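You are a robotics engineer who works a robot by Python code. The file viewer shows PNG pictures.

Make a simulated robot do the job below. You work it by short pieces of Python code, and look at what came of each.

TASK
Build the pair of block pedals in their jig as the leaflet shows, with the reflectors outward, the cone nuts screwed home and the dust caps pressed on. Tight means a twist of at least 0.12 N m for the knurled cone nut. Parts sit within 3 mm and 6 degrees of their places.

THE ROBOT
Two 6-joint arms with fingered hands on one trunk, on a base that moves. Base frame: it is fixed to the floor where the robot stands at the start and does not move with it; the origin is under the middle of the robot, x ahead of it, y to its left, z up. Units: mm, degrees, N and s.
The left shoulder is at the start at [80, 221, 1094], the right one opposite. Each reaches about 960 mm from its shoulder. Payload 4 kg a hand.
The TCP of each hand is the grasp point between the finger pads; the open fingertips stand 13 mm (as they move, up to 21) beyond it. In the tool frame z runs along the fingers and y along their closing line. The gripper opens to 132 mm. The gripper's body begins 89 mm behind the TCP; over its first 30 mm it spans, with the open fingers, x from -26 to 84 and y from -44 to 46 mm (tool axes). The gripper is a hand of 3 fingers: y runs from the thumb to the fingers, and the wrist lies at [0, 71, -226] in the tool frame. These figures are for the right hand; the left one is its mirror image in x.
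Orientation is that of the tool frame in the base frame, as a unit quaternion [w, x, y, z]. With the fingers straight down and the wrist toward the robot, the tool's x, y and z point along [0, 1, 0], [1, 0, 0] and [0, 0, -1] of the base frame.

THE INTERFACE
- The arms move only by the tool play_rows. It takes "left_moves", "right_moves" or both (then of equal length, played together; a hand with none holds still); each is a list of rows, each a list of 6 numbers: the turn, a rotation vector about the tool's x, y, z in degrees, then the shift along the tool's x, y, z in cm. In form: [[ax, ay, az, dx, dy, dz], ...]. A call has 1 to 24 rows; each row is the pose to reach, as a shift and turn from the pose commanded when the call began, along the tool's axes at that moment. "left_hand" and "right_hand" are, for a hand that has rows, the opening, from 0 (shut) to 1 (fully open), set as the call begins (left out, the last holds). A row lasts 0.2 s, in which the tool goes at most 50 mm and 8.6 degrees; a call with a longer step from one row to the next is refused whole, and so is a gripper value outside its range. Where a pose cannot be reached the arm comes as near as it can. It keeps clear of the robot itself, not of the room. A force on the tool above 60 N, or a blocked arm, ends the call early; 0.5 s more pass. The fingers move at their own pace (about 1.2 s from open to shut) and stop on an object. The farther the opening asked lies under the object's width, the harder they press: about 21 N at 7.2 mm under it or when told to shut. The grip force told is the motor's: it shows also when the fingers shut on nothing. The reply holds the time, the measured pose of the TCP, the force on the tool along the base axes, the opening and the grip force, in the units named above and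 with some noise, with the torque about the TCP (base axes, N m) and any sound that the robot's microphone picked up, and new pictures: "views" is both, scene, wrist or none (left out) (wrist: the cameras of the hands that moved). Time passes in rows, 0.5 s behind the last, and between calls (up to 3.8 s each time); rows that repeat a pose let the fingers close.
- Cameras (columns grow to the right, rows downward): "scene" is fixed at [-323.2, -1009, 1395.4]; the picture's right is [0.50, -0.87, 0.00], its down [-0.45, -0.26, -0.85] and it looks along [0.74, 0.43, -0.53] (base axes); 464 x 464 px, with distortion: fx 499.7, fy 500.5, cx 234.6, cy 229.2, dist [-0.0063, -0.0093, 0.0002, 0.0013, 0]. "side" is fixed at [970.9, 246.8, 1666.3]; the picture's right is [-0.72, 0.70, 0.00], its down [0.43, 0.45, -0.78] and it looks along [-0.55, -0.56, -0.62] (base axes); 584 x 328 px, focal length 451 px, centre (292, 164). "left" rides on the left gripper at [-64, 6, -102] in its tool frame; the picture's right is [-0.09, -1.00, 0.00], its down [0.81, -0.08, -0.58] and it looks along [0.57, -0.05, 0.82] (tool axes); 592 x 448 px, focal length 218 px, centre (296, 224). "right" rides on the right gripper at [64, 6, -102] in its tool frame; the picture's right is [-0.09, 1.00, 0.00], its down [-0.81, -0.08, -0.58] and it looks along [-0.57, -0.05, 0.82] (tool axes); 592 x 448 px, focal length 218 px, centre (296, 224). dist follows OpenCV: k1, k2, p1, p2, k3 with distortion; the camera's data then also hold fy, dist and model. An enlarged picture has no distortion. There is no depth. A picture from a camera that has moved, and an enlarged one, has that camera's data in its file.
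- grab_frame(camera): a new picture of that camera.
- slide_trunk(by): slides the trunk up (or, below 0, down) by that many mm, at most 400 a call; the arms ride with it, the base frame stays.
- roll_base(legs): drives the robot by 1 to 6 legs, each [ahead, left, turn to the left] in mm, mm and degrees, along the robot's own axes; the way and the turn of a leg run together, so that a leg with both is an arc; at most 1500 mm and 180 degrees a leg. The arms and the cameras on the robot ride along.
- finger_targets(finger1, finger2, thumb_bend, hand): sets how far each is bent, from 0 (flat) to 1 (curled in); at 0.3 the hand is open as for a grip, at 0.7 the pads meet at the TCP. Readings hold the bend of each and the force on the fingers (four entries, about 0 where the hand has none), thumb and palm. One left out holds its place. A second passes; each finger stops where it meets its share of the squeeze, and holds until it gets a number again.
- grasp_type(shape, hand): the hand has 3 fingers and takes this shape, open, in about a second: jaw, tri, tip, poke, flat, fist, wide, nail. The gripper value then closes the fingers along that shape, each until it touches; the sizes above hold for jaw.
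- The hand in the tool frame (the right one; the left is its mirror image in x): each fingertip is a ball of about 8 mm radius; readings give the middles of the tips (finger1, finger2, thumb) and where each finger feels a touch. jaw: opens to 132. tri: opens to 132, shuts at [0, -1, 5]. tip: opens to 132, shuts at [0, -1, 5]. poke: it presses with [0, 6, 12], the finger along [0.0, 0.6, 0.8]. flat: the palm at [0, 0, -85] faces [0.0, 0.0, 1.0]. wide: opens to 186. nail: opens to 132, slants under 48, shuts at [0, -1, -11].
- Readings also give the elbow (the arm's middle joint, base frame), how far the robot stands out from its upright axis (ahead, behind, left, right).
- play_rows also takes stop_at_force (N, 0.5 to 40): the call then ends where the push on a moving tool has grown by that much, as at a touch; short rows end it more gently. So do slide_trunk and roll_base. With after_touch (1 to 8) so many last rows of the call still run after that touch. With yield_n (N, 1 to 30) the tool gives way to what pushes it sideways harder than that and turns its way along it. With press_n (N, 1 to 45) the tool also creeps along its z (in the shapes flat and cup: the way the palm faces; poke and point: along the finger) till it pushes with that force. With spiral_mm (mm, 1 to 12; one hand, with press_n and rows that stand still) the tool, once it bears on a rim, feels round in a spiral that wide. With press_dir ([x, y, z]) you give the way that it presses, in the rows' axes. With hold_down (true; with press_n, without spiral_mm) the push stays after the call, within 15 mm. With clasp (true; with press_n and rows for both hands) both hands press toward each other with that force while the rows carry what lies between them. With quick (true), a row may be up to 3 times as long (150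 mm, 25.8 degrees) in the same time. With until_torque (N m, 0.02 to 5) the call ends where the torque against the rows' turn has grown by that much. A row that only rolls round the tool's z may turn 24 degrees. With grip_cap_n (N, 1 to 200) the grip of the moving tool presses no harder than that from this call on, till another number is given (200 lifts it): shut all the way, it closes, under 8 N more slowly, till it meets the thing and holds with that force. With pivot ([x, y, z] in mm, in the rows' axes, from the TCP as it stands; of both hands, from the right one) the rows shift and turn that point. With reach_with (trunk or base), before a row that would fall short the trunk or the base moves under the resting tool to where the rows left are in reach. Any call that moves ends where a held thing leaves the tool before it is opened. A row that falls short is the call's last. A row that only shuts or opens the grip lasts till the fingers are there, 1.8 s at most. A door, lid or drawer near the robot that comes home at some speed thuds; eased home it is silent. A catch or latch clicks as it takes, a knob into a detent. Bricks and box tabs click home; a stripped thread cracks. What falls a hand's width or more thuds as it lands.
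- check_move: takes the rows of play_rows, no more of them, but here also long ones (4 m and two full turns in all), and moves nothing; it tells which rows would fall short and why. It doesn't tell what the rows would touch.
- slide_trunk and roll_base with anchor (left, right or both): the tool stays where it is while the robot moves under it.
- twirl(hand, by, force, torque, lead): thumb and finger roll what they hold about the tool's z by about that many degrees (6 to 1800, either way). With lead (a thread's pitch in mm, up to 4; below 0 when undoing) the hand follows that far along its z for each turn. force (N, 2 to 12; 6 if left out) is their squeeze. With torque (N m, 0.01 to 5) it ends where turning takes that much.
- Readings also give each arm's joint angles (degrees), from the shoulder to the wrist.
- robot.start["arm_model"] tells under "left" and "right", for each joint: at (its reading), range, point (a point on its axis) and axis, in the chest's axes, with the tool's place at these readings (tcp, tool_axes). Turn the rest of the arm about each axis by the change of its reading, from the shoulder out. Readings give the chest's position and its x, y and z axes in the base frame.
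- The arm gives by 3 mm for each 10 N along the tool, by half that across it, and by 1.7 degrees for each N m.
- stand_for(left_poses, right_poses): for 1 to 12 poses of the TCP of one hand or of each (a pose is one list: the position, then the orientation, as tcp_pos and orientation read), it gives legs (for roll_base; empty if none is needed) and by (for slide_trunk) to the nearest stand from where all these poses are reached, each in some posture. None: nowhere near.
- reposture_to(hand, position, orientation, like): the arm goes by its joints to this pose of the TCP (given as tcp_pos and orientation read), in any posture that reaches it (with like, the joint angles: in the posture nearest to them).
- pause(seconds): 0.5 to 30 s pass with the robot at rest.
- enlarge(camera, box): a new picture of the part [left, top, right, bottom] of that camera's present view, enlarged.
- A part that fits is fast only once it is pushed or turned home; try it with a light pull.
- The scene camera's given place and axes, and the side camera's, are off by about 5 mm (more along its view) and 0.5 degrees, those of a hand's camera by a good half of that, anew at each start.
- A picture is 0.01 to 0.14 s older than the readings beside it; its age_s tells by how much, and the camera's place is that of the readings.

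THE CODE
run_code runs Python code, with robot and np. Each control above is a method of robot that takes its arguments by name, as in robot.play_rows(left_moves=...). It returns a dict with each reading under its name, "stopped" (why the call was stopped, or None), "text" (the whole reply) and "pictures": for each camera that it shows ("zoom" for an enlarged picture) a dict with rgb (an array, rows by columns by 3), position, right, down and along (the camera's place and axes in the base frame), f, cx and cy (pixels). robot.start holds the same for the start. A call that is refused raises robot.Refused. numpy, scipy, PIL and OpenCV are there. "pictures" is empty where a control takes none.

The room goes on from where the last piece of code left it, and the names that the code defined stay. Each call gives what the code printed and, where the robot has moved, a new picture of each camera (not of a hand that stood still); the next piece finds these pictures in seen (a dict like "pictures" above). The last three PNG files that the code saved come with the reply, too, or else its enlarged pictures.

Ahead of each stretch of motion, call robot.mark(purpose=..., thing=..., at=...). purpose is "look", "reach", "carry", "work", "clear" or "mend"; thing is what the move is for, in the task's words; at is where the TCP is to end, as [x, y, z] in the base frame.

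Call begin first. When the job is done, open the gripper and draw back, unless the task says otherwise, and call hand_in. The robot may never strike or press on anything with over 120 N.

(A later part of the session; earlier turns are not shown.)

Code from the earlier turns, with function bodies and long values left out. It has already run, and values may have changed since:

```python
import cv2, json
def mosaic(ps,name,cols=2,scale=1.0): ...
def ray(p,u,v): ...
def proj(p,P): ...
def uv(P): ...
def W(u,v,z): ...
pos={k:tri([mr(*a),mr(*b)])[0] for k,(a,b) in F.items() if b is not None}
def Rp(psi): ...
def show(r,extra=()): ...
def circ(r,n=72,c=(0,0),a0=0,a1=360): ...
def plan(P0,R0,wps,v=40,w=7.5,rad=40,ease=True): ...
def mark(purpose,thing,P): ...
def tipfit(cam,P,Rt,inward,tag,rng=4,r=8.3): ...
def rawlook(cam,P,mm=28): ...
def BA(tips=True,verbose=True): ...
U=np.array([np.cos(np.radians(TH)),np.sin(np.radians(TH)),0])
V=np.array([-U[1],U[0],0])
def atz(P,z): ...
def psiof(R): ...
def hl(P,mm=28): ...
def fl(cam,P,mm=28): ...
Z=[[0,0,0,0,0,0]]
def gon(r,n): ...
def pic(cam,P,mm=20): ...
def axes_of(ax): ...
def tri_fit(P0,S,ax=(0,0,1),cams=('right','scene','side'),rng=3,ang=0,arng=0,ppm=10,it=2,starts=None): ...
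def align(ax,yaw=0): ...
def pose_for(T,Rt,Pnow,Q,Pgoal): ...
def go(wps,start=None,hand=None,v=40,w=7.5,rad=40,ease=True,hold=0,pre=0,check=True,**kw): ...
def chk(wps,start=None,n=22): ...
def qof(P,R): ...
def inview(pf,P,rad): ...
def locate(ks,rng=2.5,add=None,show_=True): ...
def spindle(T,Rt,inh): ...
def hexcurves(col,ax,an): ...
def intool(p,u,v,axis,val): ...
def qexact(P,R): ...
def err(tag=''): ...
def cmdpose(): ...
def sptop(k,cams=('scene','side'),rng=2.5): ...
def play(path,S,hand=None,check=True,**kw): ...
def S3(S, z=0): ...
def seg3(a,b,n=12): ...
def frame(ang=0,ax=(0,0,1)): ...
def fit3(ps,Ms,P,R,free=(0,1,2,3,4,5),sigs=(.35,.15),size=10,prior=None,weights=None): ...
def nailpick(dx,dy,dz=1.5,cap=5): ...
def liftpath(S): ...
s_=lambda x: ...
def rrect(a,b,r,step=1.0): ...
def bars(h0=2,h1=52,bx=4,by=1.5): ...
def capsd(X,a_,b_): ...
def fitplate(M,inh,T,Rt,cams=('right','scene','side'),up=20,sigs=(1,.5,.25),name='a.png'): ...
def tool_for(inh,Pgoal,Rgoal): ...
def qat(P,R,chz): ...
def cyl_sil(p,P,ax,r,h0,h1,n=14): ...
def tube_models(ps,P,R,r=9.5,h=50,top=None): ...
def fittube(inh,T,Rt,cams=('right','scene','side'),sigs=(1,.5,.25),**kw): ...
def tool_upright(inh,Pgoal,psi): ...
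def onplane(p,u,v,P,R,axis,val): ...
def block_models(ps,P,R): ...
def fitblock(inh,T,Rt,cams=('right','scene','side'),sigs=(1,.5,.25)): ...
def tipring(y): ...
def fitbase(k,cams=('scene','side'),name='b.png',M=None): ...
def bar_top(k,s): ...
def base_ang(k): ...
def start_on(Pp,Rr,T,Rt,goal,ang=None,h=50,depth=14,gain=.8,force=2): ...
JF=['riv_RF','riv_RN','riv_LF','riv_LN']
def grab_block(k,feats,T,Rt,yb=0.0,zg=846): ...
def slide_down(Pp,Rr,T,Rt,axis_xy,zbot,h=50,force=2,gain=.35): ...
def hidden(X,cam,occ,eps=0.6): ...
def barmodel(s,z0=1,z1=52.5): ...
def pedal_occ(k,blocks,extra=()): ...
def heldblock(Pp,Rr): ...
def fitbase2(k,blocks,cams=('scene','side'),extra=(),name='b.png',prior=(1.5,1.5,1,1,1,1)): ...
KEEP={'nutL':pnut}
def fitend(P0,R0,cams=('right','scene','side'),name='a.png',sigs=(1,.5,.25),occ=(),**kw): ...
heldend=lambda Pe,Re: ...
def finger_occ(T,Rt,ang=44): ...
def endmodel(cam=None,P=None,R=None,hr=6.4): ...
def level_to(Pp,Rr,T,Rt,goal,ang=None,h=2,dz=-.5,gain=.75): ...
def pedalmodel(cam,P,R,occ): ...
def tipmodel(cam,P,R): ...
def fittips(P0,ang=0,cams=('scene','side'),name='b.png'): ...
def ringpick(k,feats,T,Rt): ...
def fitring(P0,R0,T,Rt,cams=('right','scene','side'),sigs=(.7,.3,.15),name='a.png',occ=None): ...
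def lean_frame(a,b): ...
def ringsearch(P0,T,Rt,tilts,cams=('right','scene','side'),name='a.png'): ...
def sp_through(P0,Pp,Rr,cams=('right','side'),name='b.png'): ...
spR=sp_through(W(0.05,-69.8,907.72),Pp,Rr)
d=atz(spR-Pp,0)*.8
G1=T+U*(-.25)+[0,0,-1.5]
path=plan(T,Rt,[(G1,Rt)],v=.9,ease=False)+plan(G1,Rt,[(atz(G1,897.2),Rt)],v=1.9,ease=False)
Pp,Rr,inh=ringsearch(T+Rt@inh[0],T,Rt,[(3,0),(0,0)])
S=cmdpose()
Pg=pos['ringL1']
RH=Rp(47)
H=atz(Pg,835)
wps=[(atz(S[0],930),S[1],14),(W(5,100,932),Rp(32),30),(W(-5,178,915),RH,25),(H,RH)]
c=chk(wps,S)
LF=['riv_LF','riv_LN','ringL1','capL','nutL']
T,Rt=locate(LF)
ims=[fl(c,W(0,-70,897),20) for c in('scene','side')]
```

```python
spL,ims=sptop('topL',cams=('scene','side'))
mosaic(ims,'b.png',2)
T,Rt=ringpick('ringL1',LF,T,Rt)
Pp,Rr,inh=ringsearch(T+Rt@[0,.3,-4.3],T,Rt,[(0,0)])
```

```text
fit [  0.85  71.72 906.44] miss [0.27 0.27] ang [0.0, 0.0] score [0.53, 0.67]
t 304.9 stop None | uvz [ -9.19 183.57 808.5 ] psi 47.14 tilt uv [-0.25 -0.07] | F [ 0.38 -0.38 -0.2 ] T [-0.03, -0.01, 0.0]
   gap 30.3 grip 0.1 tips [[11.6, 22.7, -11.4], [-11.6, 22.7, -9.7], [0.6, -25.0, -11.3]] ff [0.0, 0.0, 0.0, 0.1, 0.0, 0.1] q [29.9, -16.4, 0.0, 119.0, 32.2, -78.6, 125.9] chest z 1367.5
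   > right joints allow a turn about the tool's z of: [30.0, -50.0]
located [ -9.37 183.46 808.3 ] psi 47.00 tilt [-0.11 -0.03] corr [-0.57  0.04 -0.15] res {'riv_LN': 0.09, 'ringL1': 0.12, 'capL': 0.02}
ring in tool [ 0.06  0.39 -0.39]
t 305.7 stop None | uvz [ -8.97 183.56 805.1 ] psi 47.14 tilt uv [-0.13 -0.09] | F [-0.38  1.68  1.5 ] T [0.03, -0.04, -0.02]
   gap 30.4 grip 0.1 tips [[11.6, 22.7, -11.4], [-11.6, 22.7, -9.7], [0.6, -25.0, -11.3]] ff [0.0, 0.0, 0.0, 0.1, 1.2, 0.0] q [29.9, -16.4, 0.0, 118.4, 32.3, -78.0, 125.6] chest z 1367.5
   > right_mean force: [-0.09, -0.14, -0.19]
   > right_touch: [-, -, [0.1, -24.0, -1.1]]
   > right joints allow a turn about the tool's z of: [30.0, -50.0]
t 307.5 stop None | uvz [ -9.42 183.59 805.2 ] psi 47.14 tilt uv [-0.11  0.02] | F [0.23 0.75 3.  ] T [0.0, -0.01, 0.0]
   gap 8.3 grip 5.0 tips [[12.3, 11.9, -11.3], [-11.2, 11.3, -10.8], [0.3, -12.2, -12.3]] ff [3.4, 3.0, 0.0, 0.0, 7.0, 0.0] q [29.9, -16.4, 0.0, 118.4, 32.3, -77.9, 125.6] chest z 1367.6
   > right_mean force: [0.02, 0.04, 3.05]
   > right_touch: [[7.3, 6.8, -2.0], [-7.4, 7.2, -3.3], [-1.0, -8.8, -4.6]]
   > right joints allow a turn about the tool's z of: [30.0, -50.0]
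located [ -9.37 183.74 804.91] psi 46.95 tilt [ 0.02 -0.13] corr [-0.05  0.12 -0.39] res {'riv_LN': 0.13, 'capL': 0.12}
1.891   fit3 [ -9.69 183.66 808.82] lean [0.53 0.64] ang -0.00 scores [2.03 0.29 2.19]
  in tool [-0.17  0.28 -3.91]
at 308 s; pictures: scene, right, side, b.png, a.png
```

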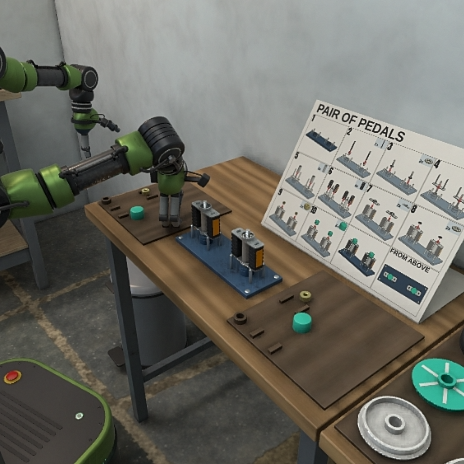

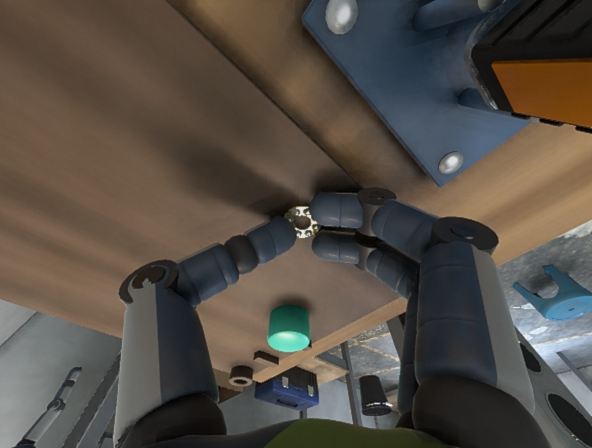

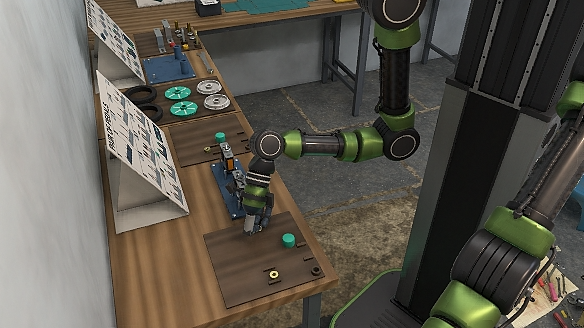

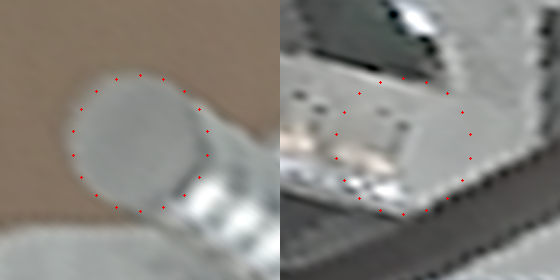

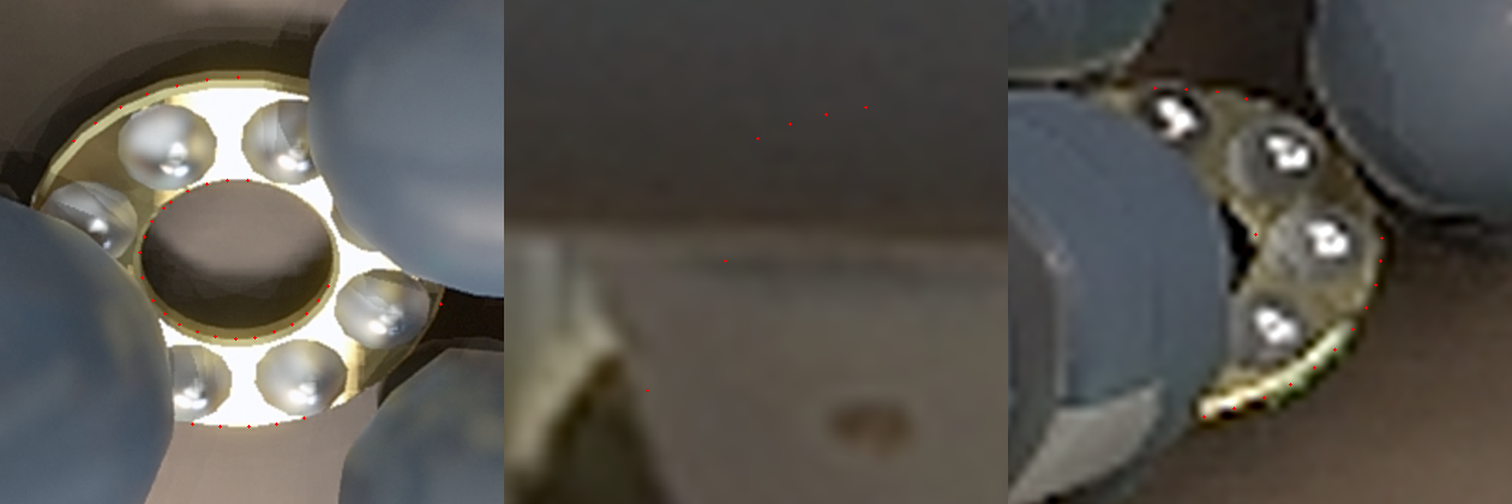

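```python
S=cmdpose(); spL=W(0.1,70.0,907.72)
mark('carry','ball ring',atz(spL,897))
L=liftpath(S)
inh0=(np.array([-.2,0,-3.5]),inh[1])
RG=Rp(6); G=atz(spL,914.5)-RG@inh0[0]
wps=[(atz(S[0],905),Rp(45),28),(W(-2,110,925),Rp(16),25),(atz(G,G[2]+6),RG,6),(G,RG)]
print(chk(wps,L[-1]))
path=L+plan(*L[-1],wps,v=30,w=7)
r=play(path,S)
T,Rt=locate(JF+['capL','nutL'])
Pp,Rr,inh=ringsearch(T+Rt@inh0[0],T,Rt,[(0,0),(4,0),(0,-4),(0,4)])
spL=sp_through(spL,Pp,Rr)
```

```text
every row is in reach /8
t 310.9 stop None | uvz [  1.28  67.78 913.1 ] psi 5.81 tilt uv [-0.22 -0.14] | F [ 0.38 -0.92  0.7 ] T [-0.02, 0.02, 0.01]
   gap 7.2 grip 4.3 tips [[12.2, 11.0, -12.1], [-11.2, 11.3, -10.8], [0.3, -12.2, -12.3]] ff [3.0, 2.8, 0.0, 0.0, 4.7, 0.1] q [44.8, -10.7, 0.0, 132.1, 17.7, -85.2, 156.1] chest z 1367.5
   > right_touch: [[6.8, 6.5, -2.9], [-7.3, 6.1, -3.1], [-0.5, -10.0, -3.4]]
   > right joints allow a turn about the tool's z of: [10.0, -50.0]
located [  1.    68.03 912.31] psi 5.93 tilt [-0.14 -0.21] corr [-0.54  0.13 -0.32] res {'riv_LF': 0.13, 'capL': 0.08, 'nutL': 0.04}
1.38   fit3 [  1.27  68.49 914.88] lean [ 5.93 -0.72] ang -0.17 scores [1.55 0.26 1.21]
1.374   fit3 [  1.28  68.49 914.88] lean [ 6.2  -0.65] ang 0.04 scores [1.54 0.26 1.21]
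1.373   fit3 [  1.2   68.54 914.75] lean [ 5.17 -1.14] ang 0.23 scores [1.56 0.25 1.19]
  in tool [-0.42 -0.31 -2.57]
  fit3 [ -0.04  70.19 907.72] lean [0. 0.] ang 0.00 scores [1.92 1.15]
at 311 s; pictures: scene, right, side, a.png, b.png
```

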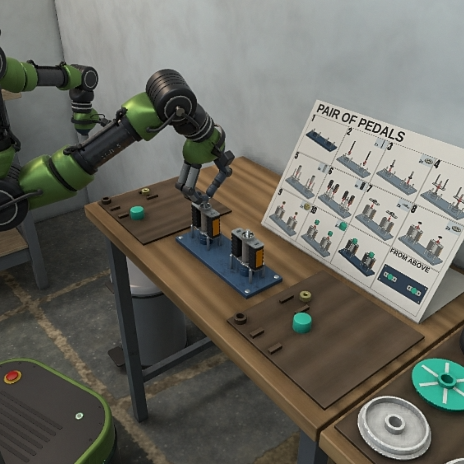

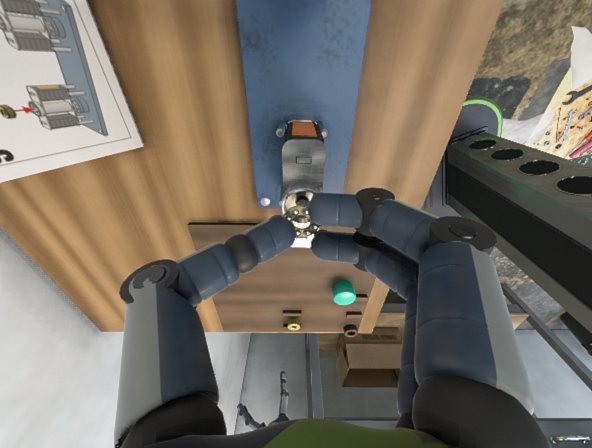

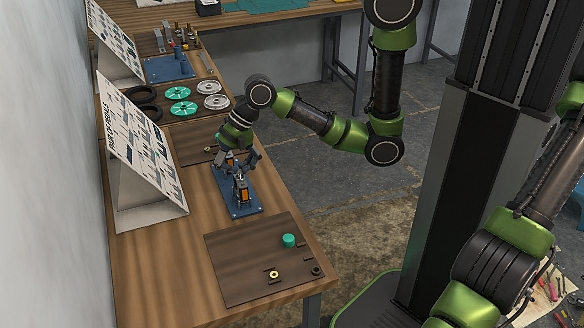

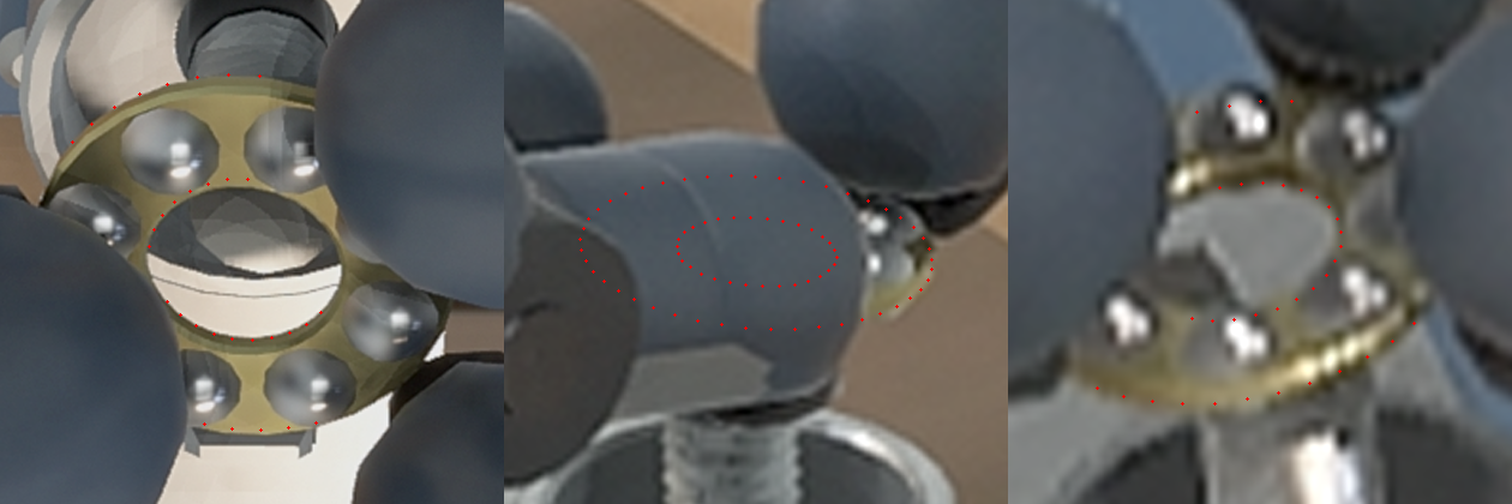

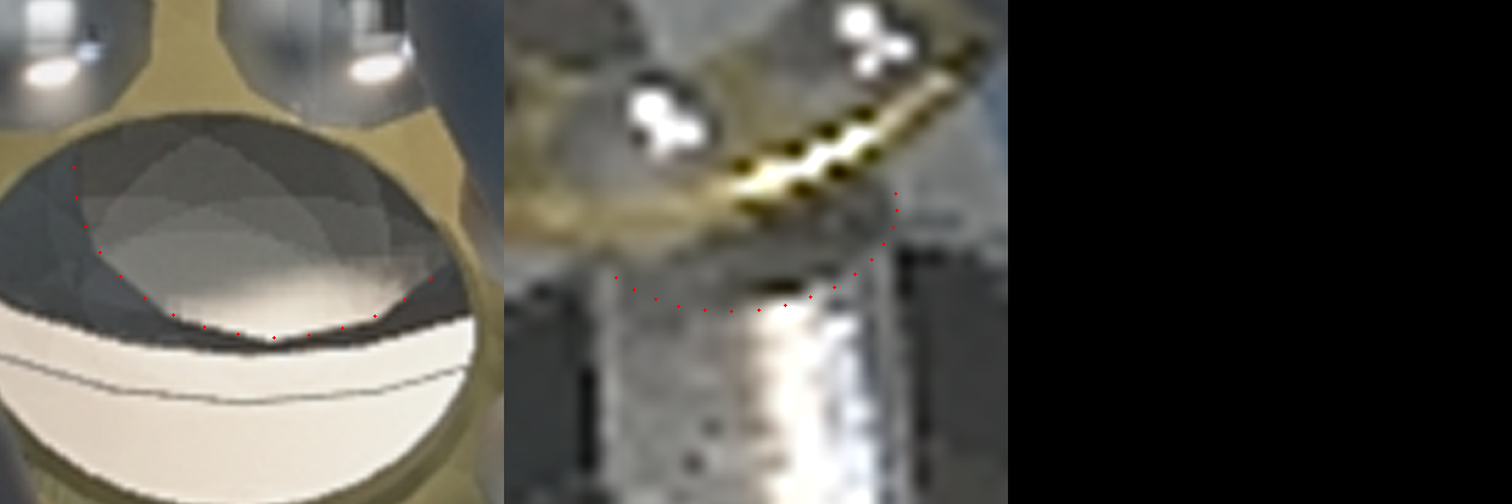

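```python
d=atz(spL-Pp,0)*.75
r=play(plan(T,Rt,[(T+d+[0,0,-3.0],Rt)],v=1.4,ease=False),(T,Rt),stop_at_force=2)
T,Rt=locate(JF+['capL','nutL'])
Pp,Rr,inh=ringsearch(T+Rt@inh[0],T,Rt,[(5,0),(3,3)])
```

```text
t 311.8 stop None | uvz [  0.5   72.01 908.  ] psi 5.81 tilt uv [-0.12 -0.2 ] | F [-0.26  0.11  0.7 ] T [0.0, 0.01, 0.01]
   gap 7.2 grip 4.9 tips [[12.2, 11.0, -12.1], [-11.2, 11.3, -10.8], [0.3, -12.2, -12.3]] ff [3.1, 2.8, 0.0, 0.0, 4.6, 0.0] q [44.2, -11.3, 0.0, 132.1, 17.3, -84.4, 156.2] chest z 1367.5
   > right_touch: [[7.7, 5.6, -3.1], [-6.5, 6.5, -2.3], [-1.3, -10.7, -2.5]]
   > right joints allow a turn about the tool's z of: [10.0, -60.0]
located [  0.11  71.26 908.38] psi 5.96 tilt [-0.21 -0.29] corr [-0.88 -0.22  0.43] res {'riv_LF': 0.14, 'capL': 0.02, 'nutL': 0.13}
1.45   fit3 [  0.31  71.41 911.41] lean [ 5.59 -0.65] ang 0.06 scores [1.53 0.27 1.37]
1.45   fit3 [  0.31  71.41 911.41] lean [ 5.47 -0.58] ang 0.11 scores [1.53 0.27 1.37]
  in tool [-0.12 -0.2  -3.03]
at 312 s; pictures: scene, right, side, a.png
```

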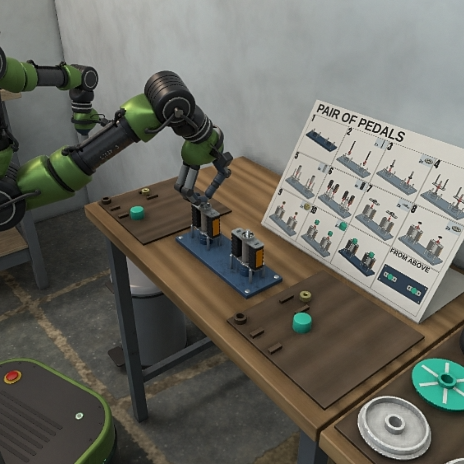

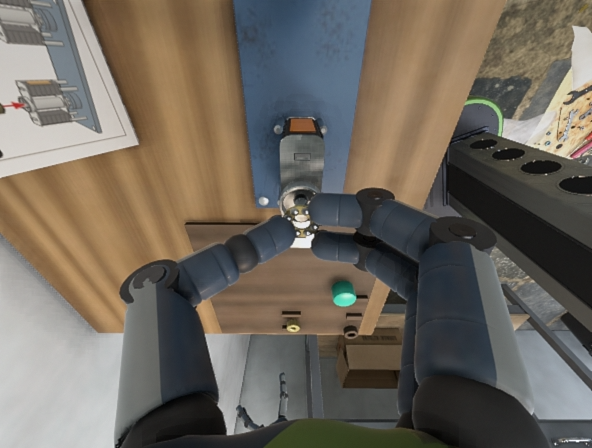

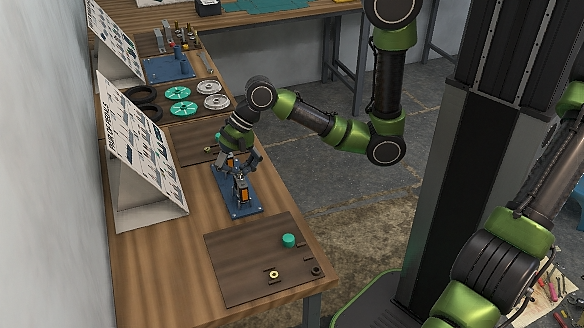

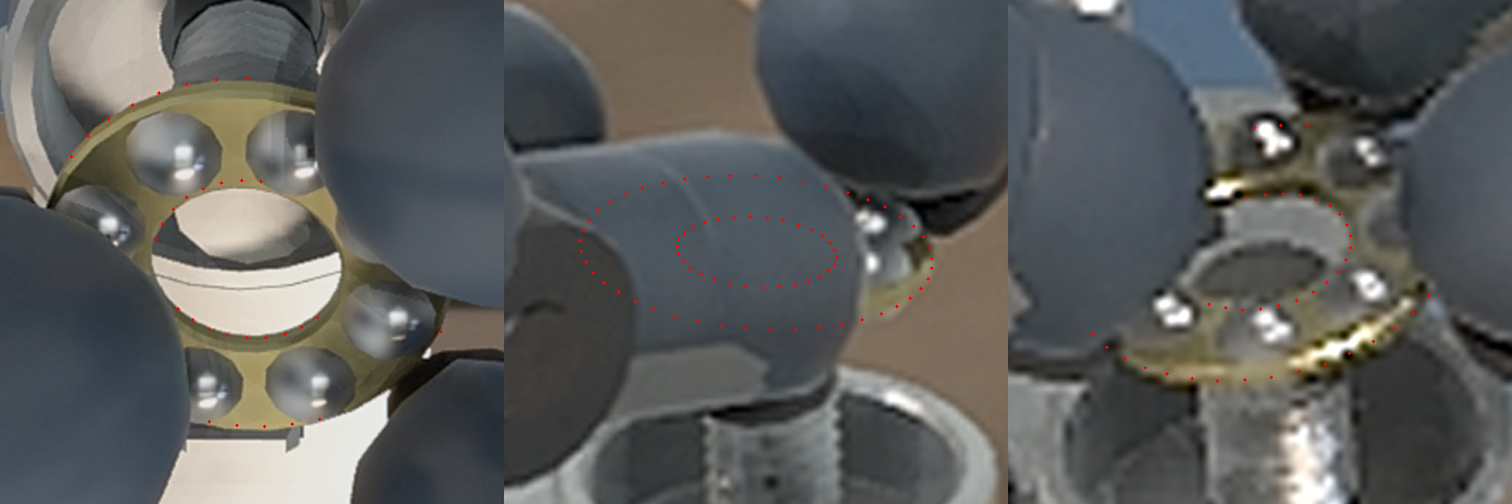

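```python
Pc,Rc=err()
r=play(plan(T,Rt,[(T+V*(-.95)+U*(-.2)+[0,0,-1.0],Rt)],v=.75,ease=False),(T,Rt),stop_at_force=2)
T,Rt=locate(JF+['capL','nutL'])
Pp,Rr,inh=ringsearch(T+Rt@inh[0],T,Rt,[(5,0),(3,3)])
spL=sp_through(spL,Pp,Rr)
Pc,Rc=err()
```

```text
cmd [ -0.61  71.36 907.93] psi 5.98 tilt [-0.    0.01] | err uvz [ 0.72 -0.1   0.45] dq [-0.33  0.22 -0.06 -0.5  -0.2   0.19]
t 312.6 stop None | uvz [ -0.63  70.56 907.1 ] psi 5.81 tilt uv [-0.12 -0.2 ] | F [-0.24 -0.21 -1.3 ] T [0.0, -0.03, 0.0]
   gap 7.2 grip 5.0 tips [[12.2, 11.0, -12.1], [-11.2, 11.3, -10.8], [0.3, -12.2, -12.3]] ff [3.0, 2.9, 0.0, 0.0, 4.8, 0.0] q [44.3, -11.5, 0.0, 132.0, 17.3, -84.2, 156.1] chest z 1367.5
   > right_touch: [[6.8, 6.5, -3.0], [-7.2, 6.2, -3.1], [0.0, -10.0, -3.2]]
   > right joints allow a turn about the tool's z of: [10.0, -60.0]
located [ -0.68  71.1  907.16] psi 5.96 tilt [-0.16 -0.26] corr [-0.13  0.23  0.06] res {'riv_LF': 0.1, 'capL': 0.03, 'nutL': 0.05}
1.425   fit3 [ -0.45  71.35 910.07] lean [ 5.63 -0.82] ang 0.08 scores [1.59 0.28 1.26]
1.425   fit3 [ -0.46  71.34 910.06] lean [ 5.55 -0.84] ang 0.13 scores [1.59 0.28 1.26]
  in tool [-0.21 -0.24 -2.9 ]
  fit3 [  0.12  69.94 907.72] lean [0. 0.] ang 0.00 scores [2.86 1.42]
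cmd [ -0.87  70.53 906.93] psi 5.99 tilt [-0.01  0.01] | err uvz [0.19 0.57 0.23] dq [-0.38  0.05  0.04 -0.49 -0.06  0.23]
at 313 s; pictures: scene, side, a.png, b.png
```

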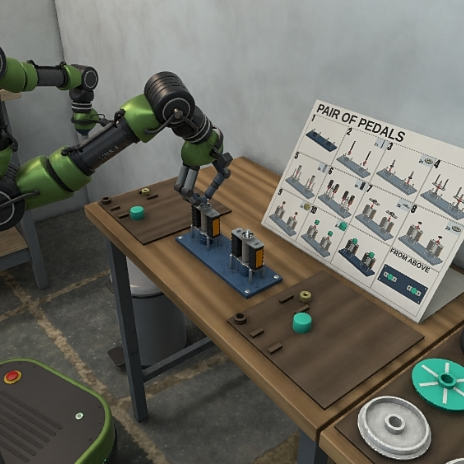

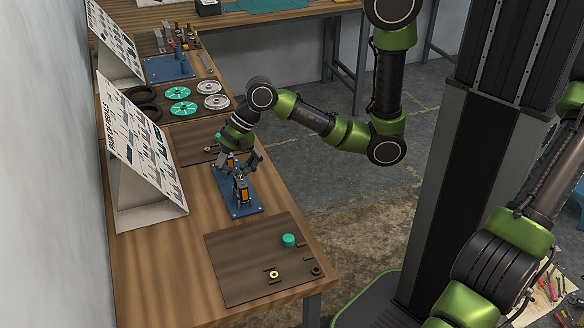

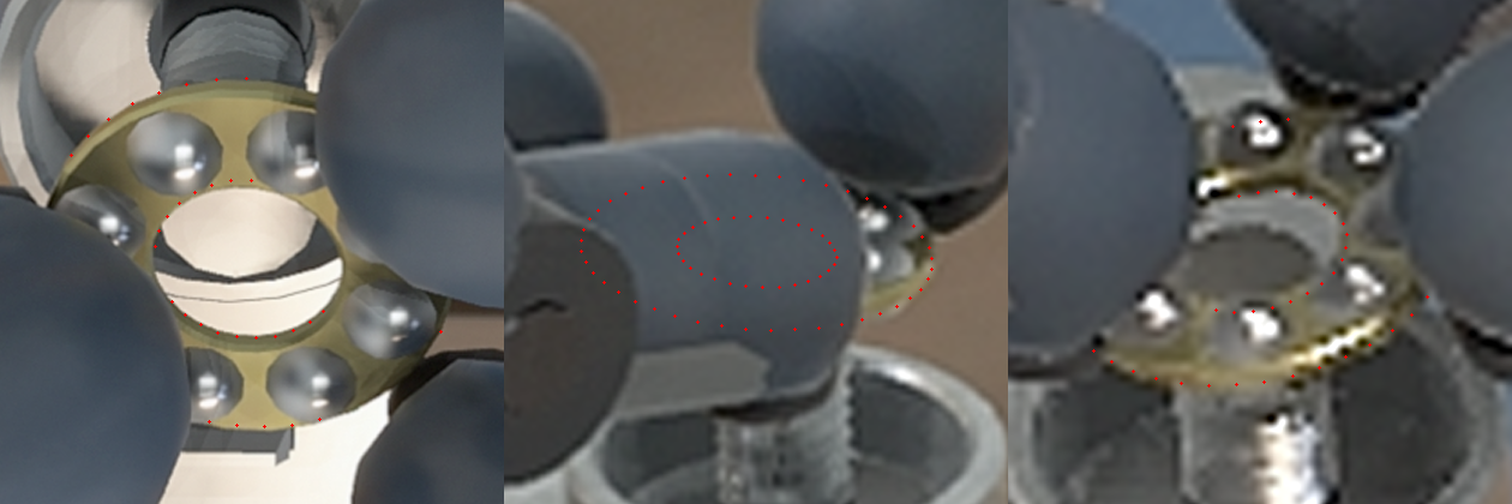

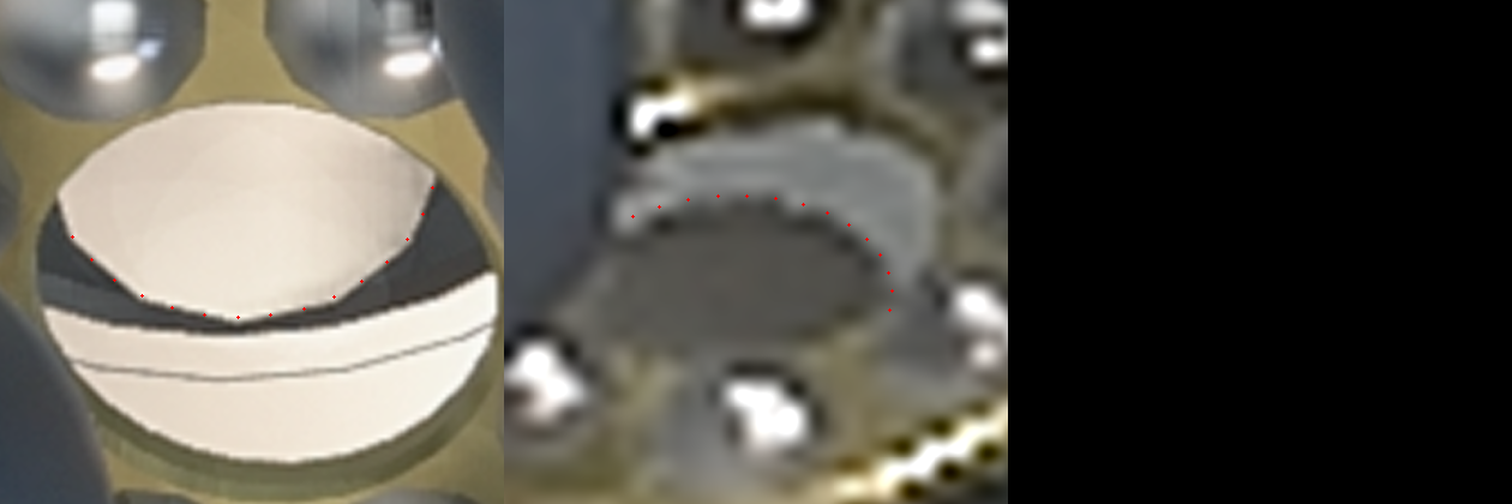

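```python
r=play(plan(T,Rt,[(T+V*(-1.15)+U*(.45),Rt)],v=.7,ease=False),(T,Rt),stop_at_force=2)
T,Rt=locate(JF+['capL','nutL'])
Pp,Rr,inh=ringsearch(T+Rt@inh[0],T,Rt,[(5,0),(3,3)])
spL=sp_through(spL,Pp,Rr)
Pc,Rc=err()
```

```text
t 313.5 stop None | uvz [  0.08  69.88 907.7 ] psi 5.81 tilt uv [-0.12 -0.2 ] | F [ 0.02 -0.32 -0.1 ] T [0.0, -0.01, -0.03]
   gap 7.2 grip 5.3 tips [[12.8, 12.0, -10.2], [-12.0, 11.8, -10.8], [0.3, -12.2, -12.3]] ff [2.8, 2.7, 0.0, 0.1, 4.3, 0.0] q [44.4, -11.5, 0.0, 131.9, 17.4, -84.2, 156.0] chest z 1367.5
   > right_touch: [[7.2, 5.8, -3.0], [-7.4, 7.1, -2.6], [-0.9, -8.8, -2.5]]
   > right joints allow a turn about the tool's z of: [10.0, -60.0]
located [ -0.94  70.27 907.26] psi 5.91 tilt [-0.14 -0.33] corr [-1.02  0.57 -0.33] res {'riv_LF': 0.08, 'capL': 0.09, 'nutL': 0.07}
1.335   fit3 [ -0.77  70.8  909.72] lean [ 6.12 -0.37] ang 0.11 scores [1.58 0.94 1.13]
1.307   fit3 [ -0.76  70.82 909.7 ] lean [ 6.61 -0.51] ang 0.05 scores [1.55 0.31 1.13]
  in tool [-0.49 -0.22 -2.46]
  fit3 [ -0.08  70.08 907.72] lean [0. 0.] ang 0.00 scores [2.66 1.18]
cmd [ -0.2   69.26 906.9 ] psi 5.99 tilt [-0.01  0.01] | err uvz [-0.74  1.01  0.36] dq [-0.45 -0.14  0.23 -0.6   0.01  0.28]
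at 314 s; pictures: scene, side, a.png, b.png
```

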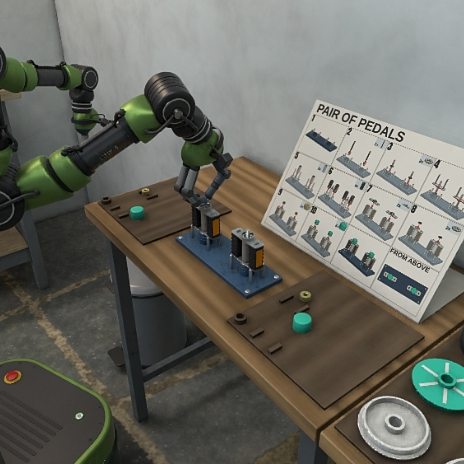

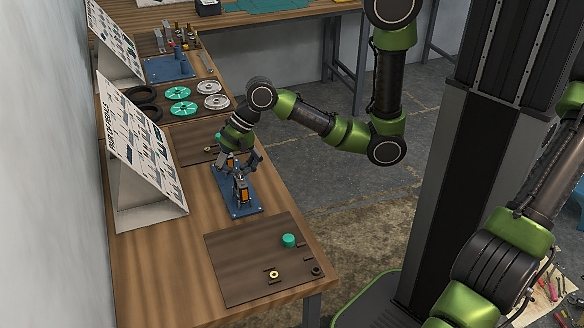

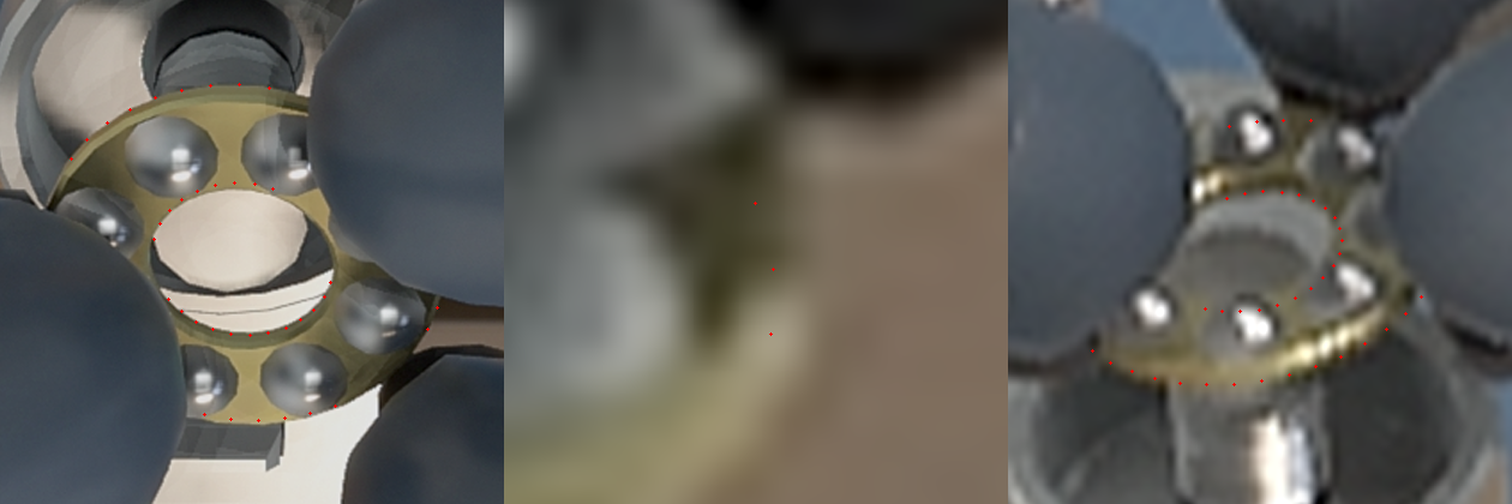

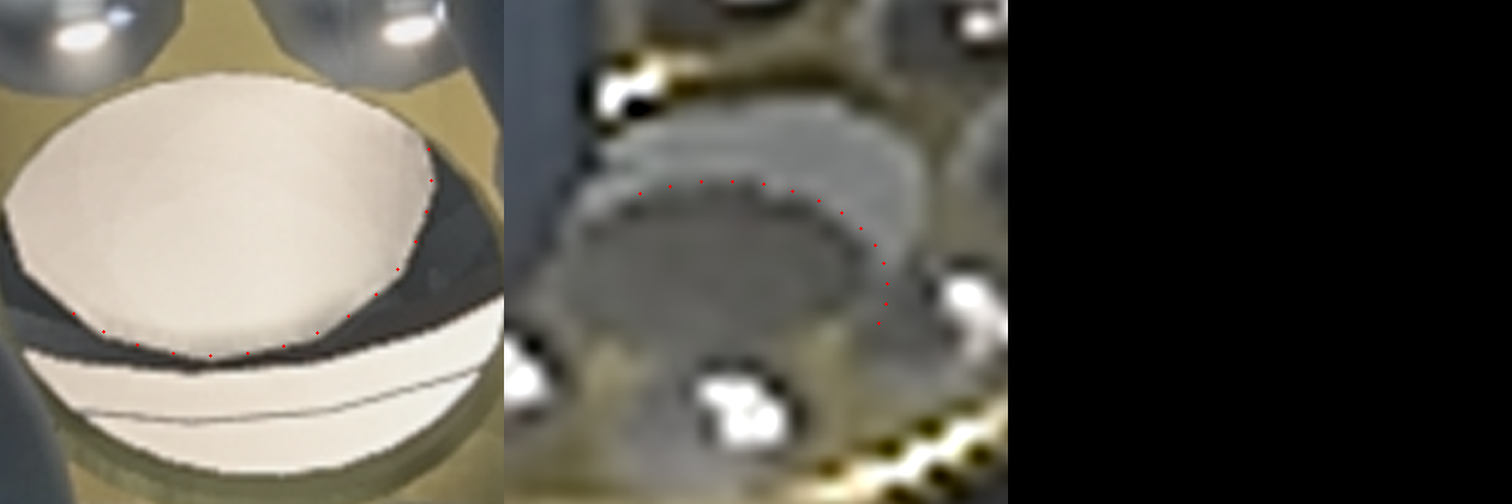

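```python
G1=T+V*(-.2)+[0,0,-2.2]
path=plan(T,Rt,[(G1,Rt)],v=.75,ease=False)+plan(G1,Rt,[(atz(G1-U*.5,897.2),Rt)],v=1.9,ease=False)
r=play(path,(T,Rt),stop_at_force=1.8)
T,Rt=locate(JF+['capL','nutL'])
ims=[hl(atz(spL,900),16)]+[fl(c,atz(spL,900),16) for c in('scene','side')]; mosaic(ims,'a.png',3)
Pc,Rc=err()
```

```text
t 315.5 stop None | uvz [ -0.92  68.38 897.3 ] psi 5.81 tilt uv [-0.12 -0.2 ] | F [-0.08  0.72  0.3 ] T [0.01, 0.01, 0.02]
   gap 7.2 grip 5.1 tips [[12.8, 12.0, -10.2], [-12.0, 11.8, -10.8], [-0.3, -10.6, -12.0]] ff [2.7, 2.7, 0.0, 0.1, 4.5, 0.1] q [44.7, -12.2, 0.0, 130.8, 17.7, -82.5, 155.2] chest z 1367.5
   > right_touch: [[7.2, 6.5, -3.1], [-7.6, 7.1, -2.9], [-0.9, -8.4, -3.3]]
   > right joints allow a turn about the tool's z of: [10.0, -60.0]
located [ -1.33  69.14 897.76] psi 5.97 tilt [-0.14 -0.35] corr [-0.48  0.59  0.4 ] res {'riv_LF': 0.22, 'capL': 0.06, 'nutL': 0.13}
cmd [ -0.41  68.92 897.  ] psi 5.99 tilt [-0.    0.01] | err uvz [-0.93  0.22  0.76] dq [-0.28 -0.1   0.26 -0.5  -0.12  0.13]
at 316 s; pictures: scene, right, side, a.png
```

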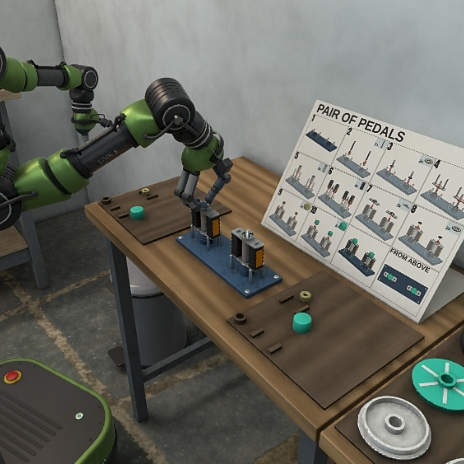

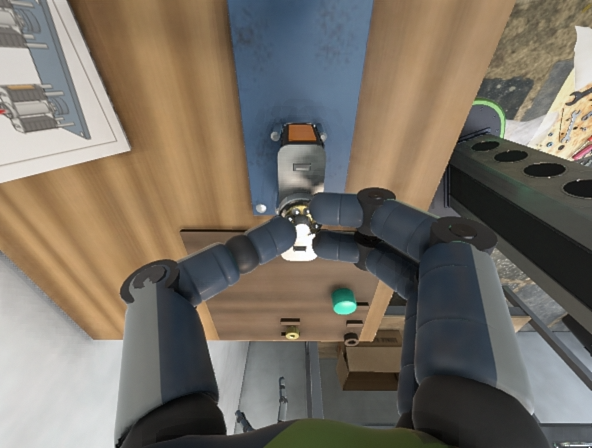

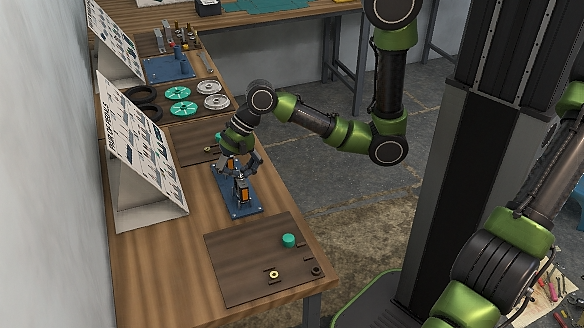

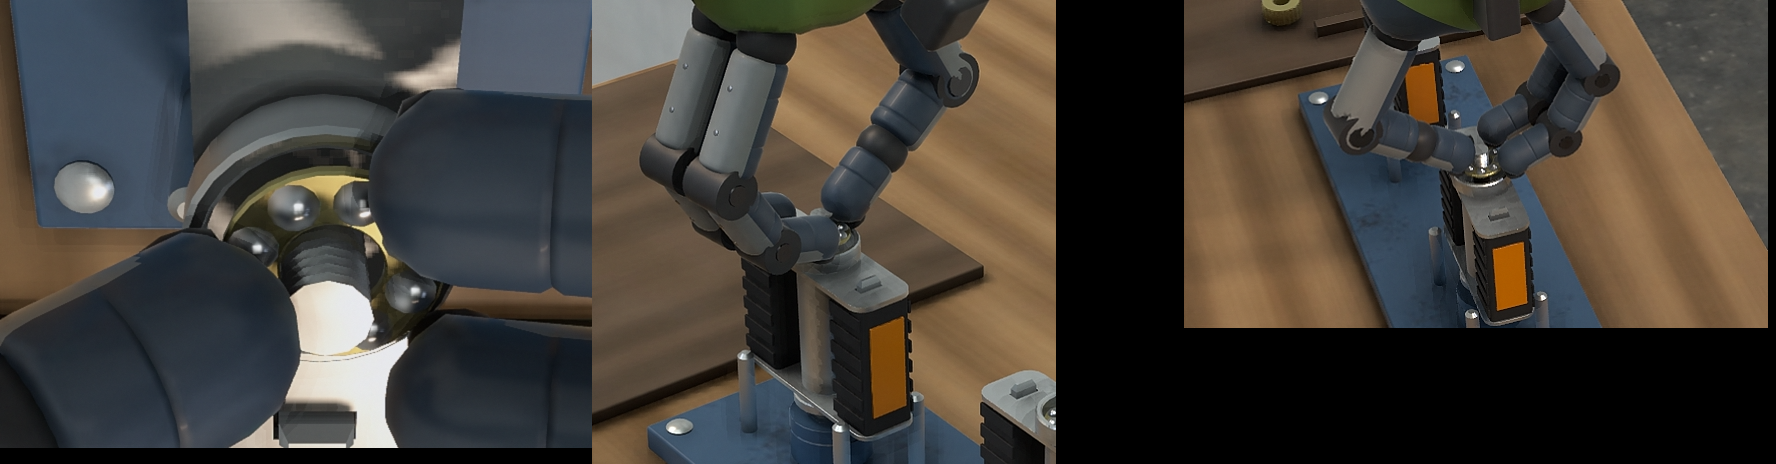

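```python
def crop(p,P,mm,size=420,gam=.65):
    a=proj(p,P); ppm=p['f']/((P-p['position'])@p['along']); k=size/(2*mm*ppm)
    im=cv2.warpAffine((255*(np.asarray(p['rgb'])/255.)**gam).astype(np.uint8),np.array([[k,0,size/2-k*a[0]],[0,k,size/2-k*a[1]]]),(size,size),flags=cv2.INTER_CUBIC)
    return im,(lambda X:(proj(p,X)-a)*k+size/2),(lambda x,y:ray(p,*((np.array([x,y])-size/2)/k+a)))
def dots(im,pts,col=(255,0,0)):
    for q in np.atleast_2d(pts): cv2.circle(im,(int(round(q[0])),int(round(q[1]))),1,col,-1)
ims=[];CR={}
for k in ('nutL','nutR'):
    for c in ('scene','side','keep'):
        P=pos[k]-[0,0,6]; p=KEEP[k] if c=='keep' else fl(c,P,30); im,f,g=crop(p,P,34,520); CR[k,c]=(p,f,g)
        ims.append(im)
mosaic(ims,'a.png',3)
```

```text
at 316 s; pictures: a.png
```

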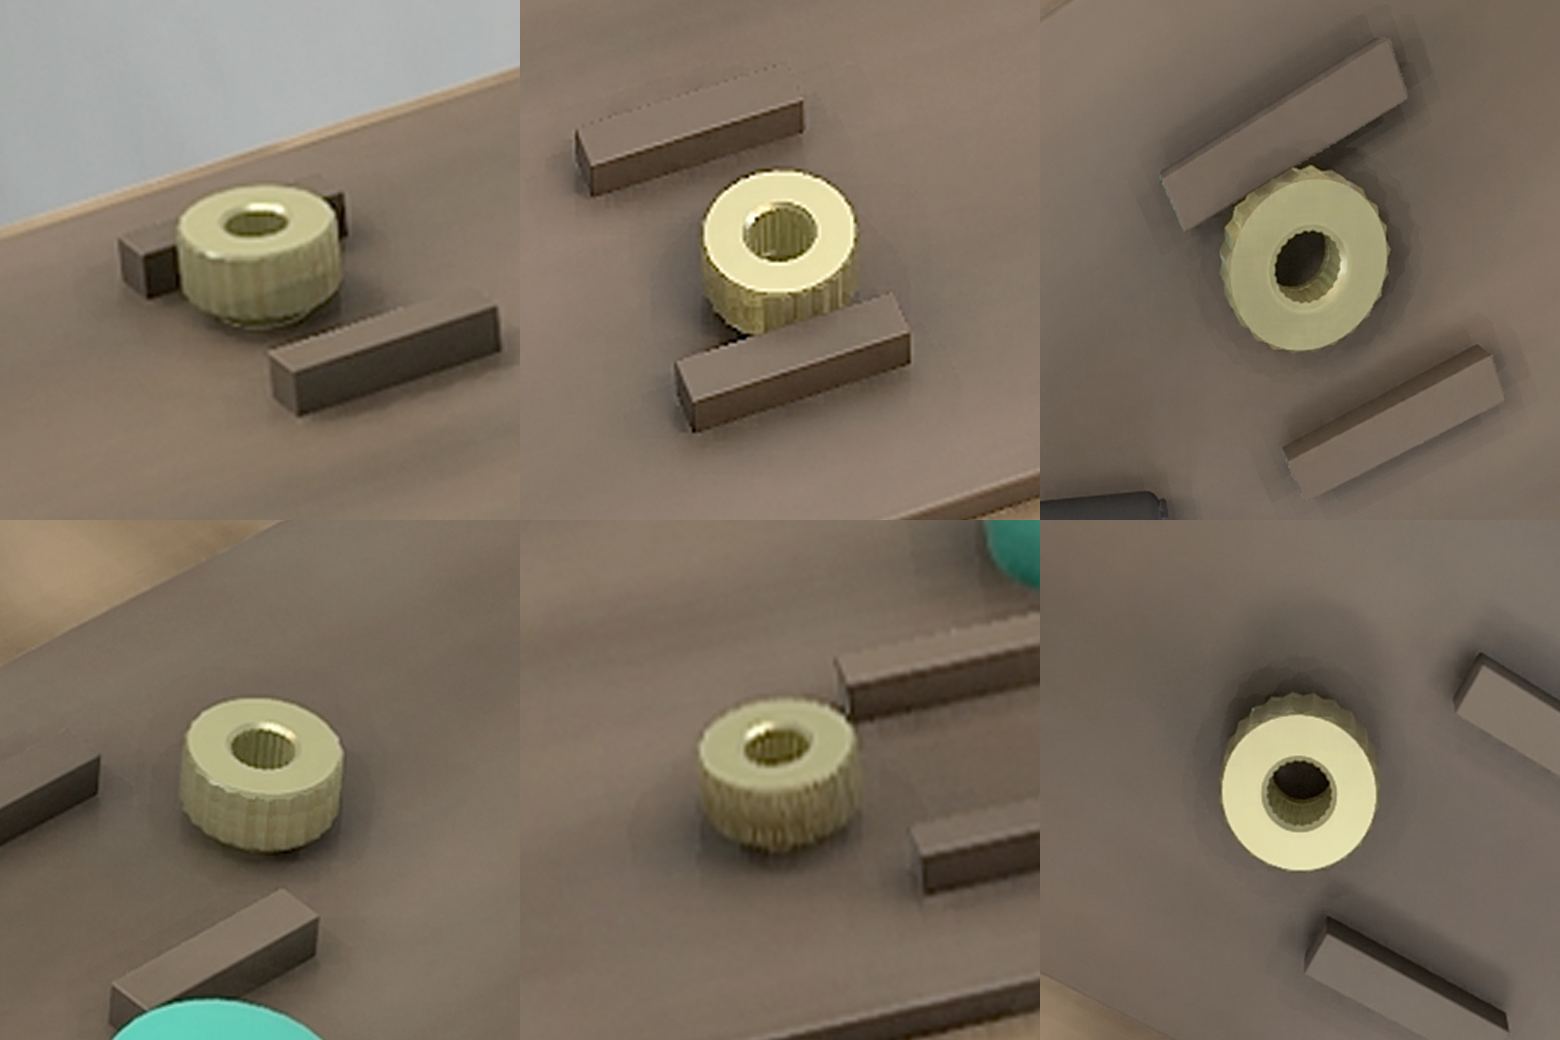

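```python
def onz(key,x,y,z):
    o,d=CR[key][2](x,y); return uv(o+d*(z-o[2])/d[2])
# rib heights via bottom corner + top corner
def height(key,xb,yb,xt,yt):
    o,d=CR[key][2](xb,yb); B=o+d*(805.6-o[2])/d[2]; zs=np.arange(805,820,.1); e=[np.linalg.norm(CR[key][1](atz(B,z))-[xt,yt]) for z in zs]; return uv(B),zs[np.argmin(e)]
print(height(('nutL','scene'),299,414,297,371),height(('nutL','scene'),500,348,498,306),height(('nutL','side'),693-520,431,692-520,392),height(('nutL','side'),910-520,362,908-520,329))
for nm,pts in (('+v rib',[(1162,178),(1388,38),(1407,96),(1185,232)]),('-v rib',[(1285,462),(1493,355),(1503,397),(1304,499)])):
    print(nm,[ (onz(('nutL','keep'),x-1040,y,811.6)-uv(pos['nutL']))[:2] for x,y in pts])
for nm,pts in (('R rib a',[(1455,705),(1483,657)]),('R rib b',[(1306,968),(1328,925),(1508,1028)])):
    print(nm,[ (onz(('nutR','keep'),x-1040,y-520,811.6)-uv(pos['nutR']))[:2] for x,y in pts])
ims=[]
for k,c in (('nutL','scene'),('nutR','scene'),('nutR','side')):
    p=fl(c,pos[k]-[0,0,6],16); im,f,g=crop(p,pos[k]-[0,0,6],15,520)
    for r_,z in ((10.3,0),(10.5,-9),(7,-12.8),(4,0)):
        dots(im,f(pos[k]+S3(circ(r_,40),z)[:,:3]))
    ims.append(im)
mosaic(ims,'a.png',3)
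```

```text
(array([ -6.18, 317.05, 805.6 ]), np.float64(811.8000000000015)) (array([ 23.41, 317.05, 805.6 ]), np.float64(811.7000000000015)) (array([ 22.72, 362.2 , 805.6 ]), np.float64(813.700000000002)) (array([ -7.15, 362.35, 805.6 ]), np.float64(812.5000000000017))
+v rib [array([-11.6 ,  17.01]), array([18.48, 16.96]), array([18.5 , 10.31]), array([-11.72,  10.1 ])]
-v rib [array([-12.04, -23.71]), array([ 18.73, -24.01]), array([ 18.28, -30.13]), array([-11.72, -30.11])]
R rib a [array([-12.81, -17.91]), array([-12.83, -24.61])]
R rib b [array([-13.25,  22.72]), array([-12.89,  15.7 ]), array([-42.81,  16.32])]
at 316 s; pictures: a.png
```

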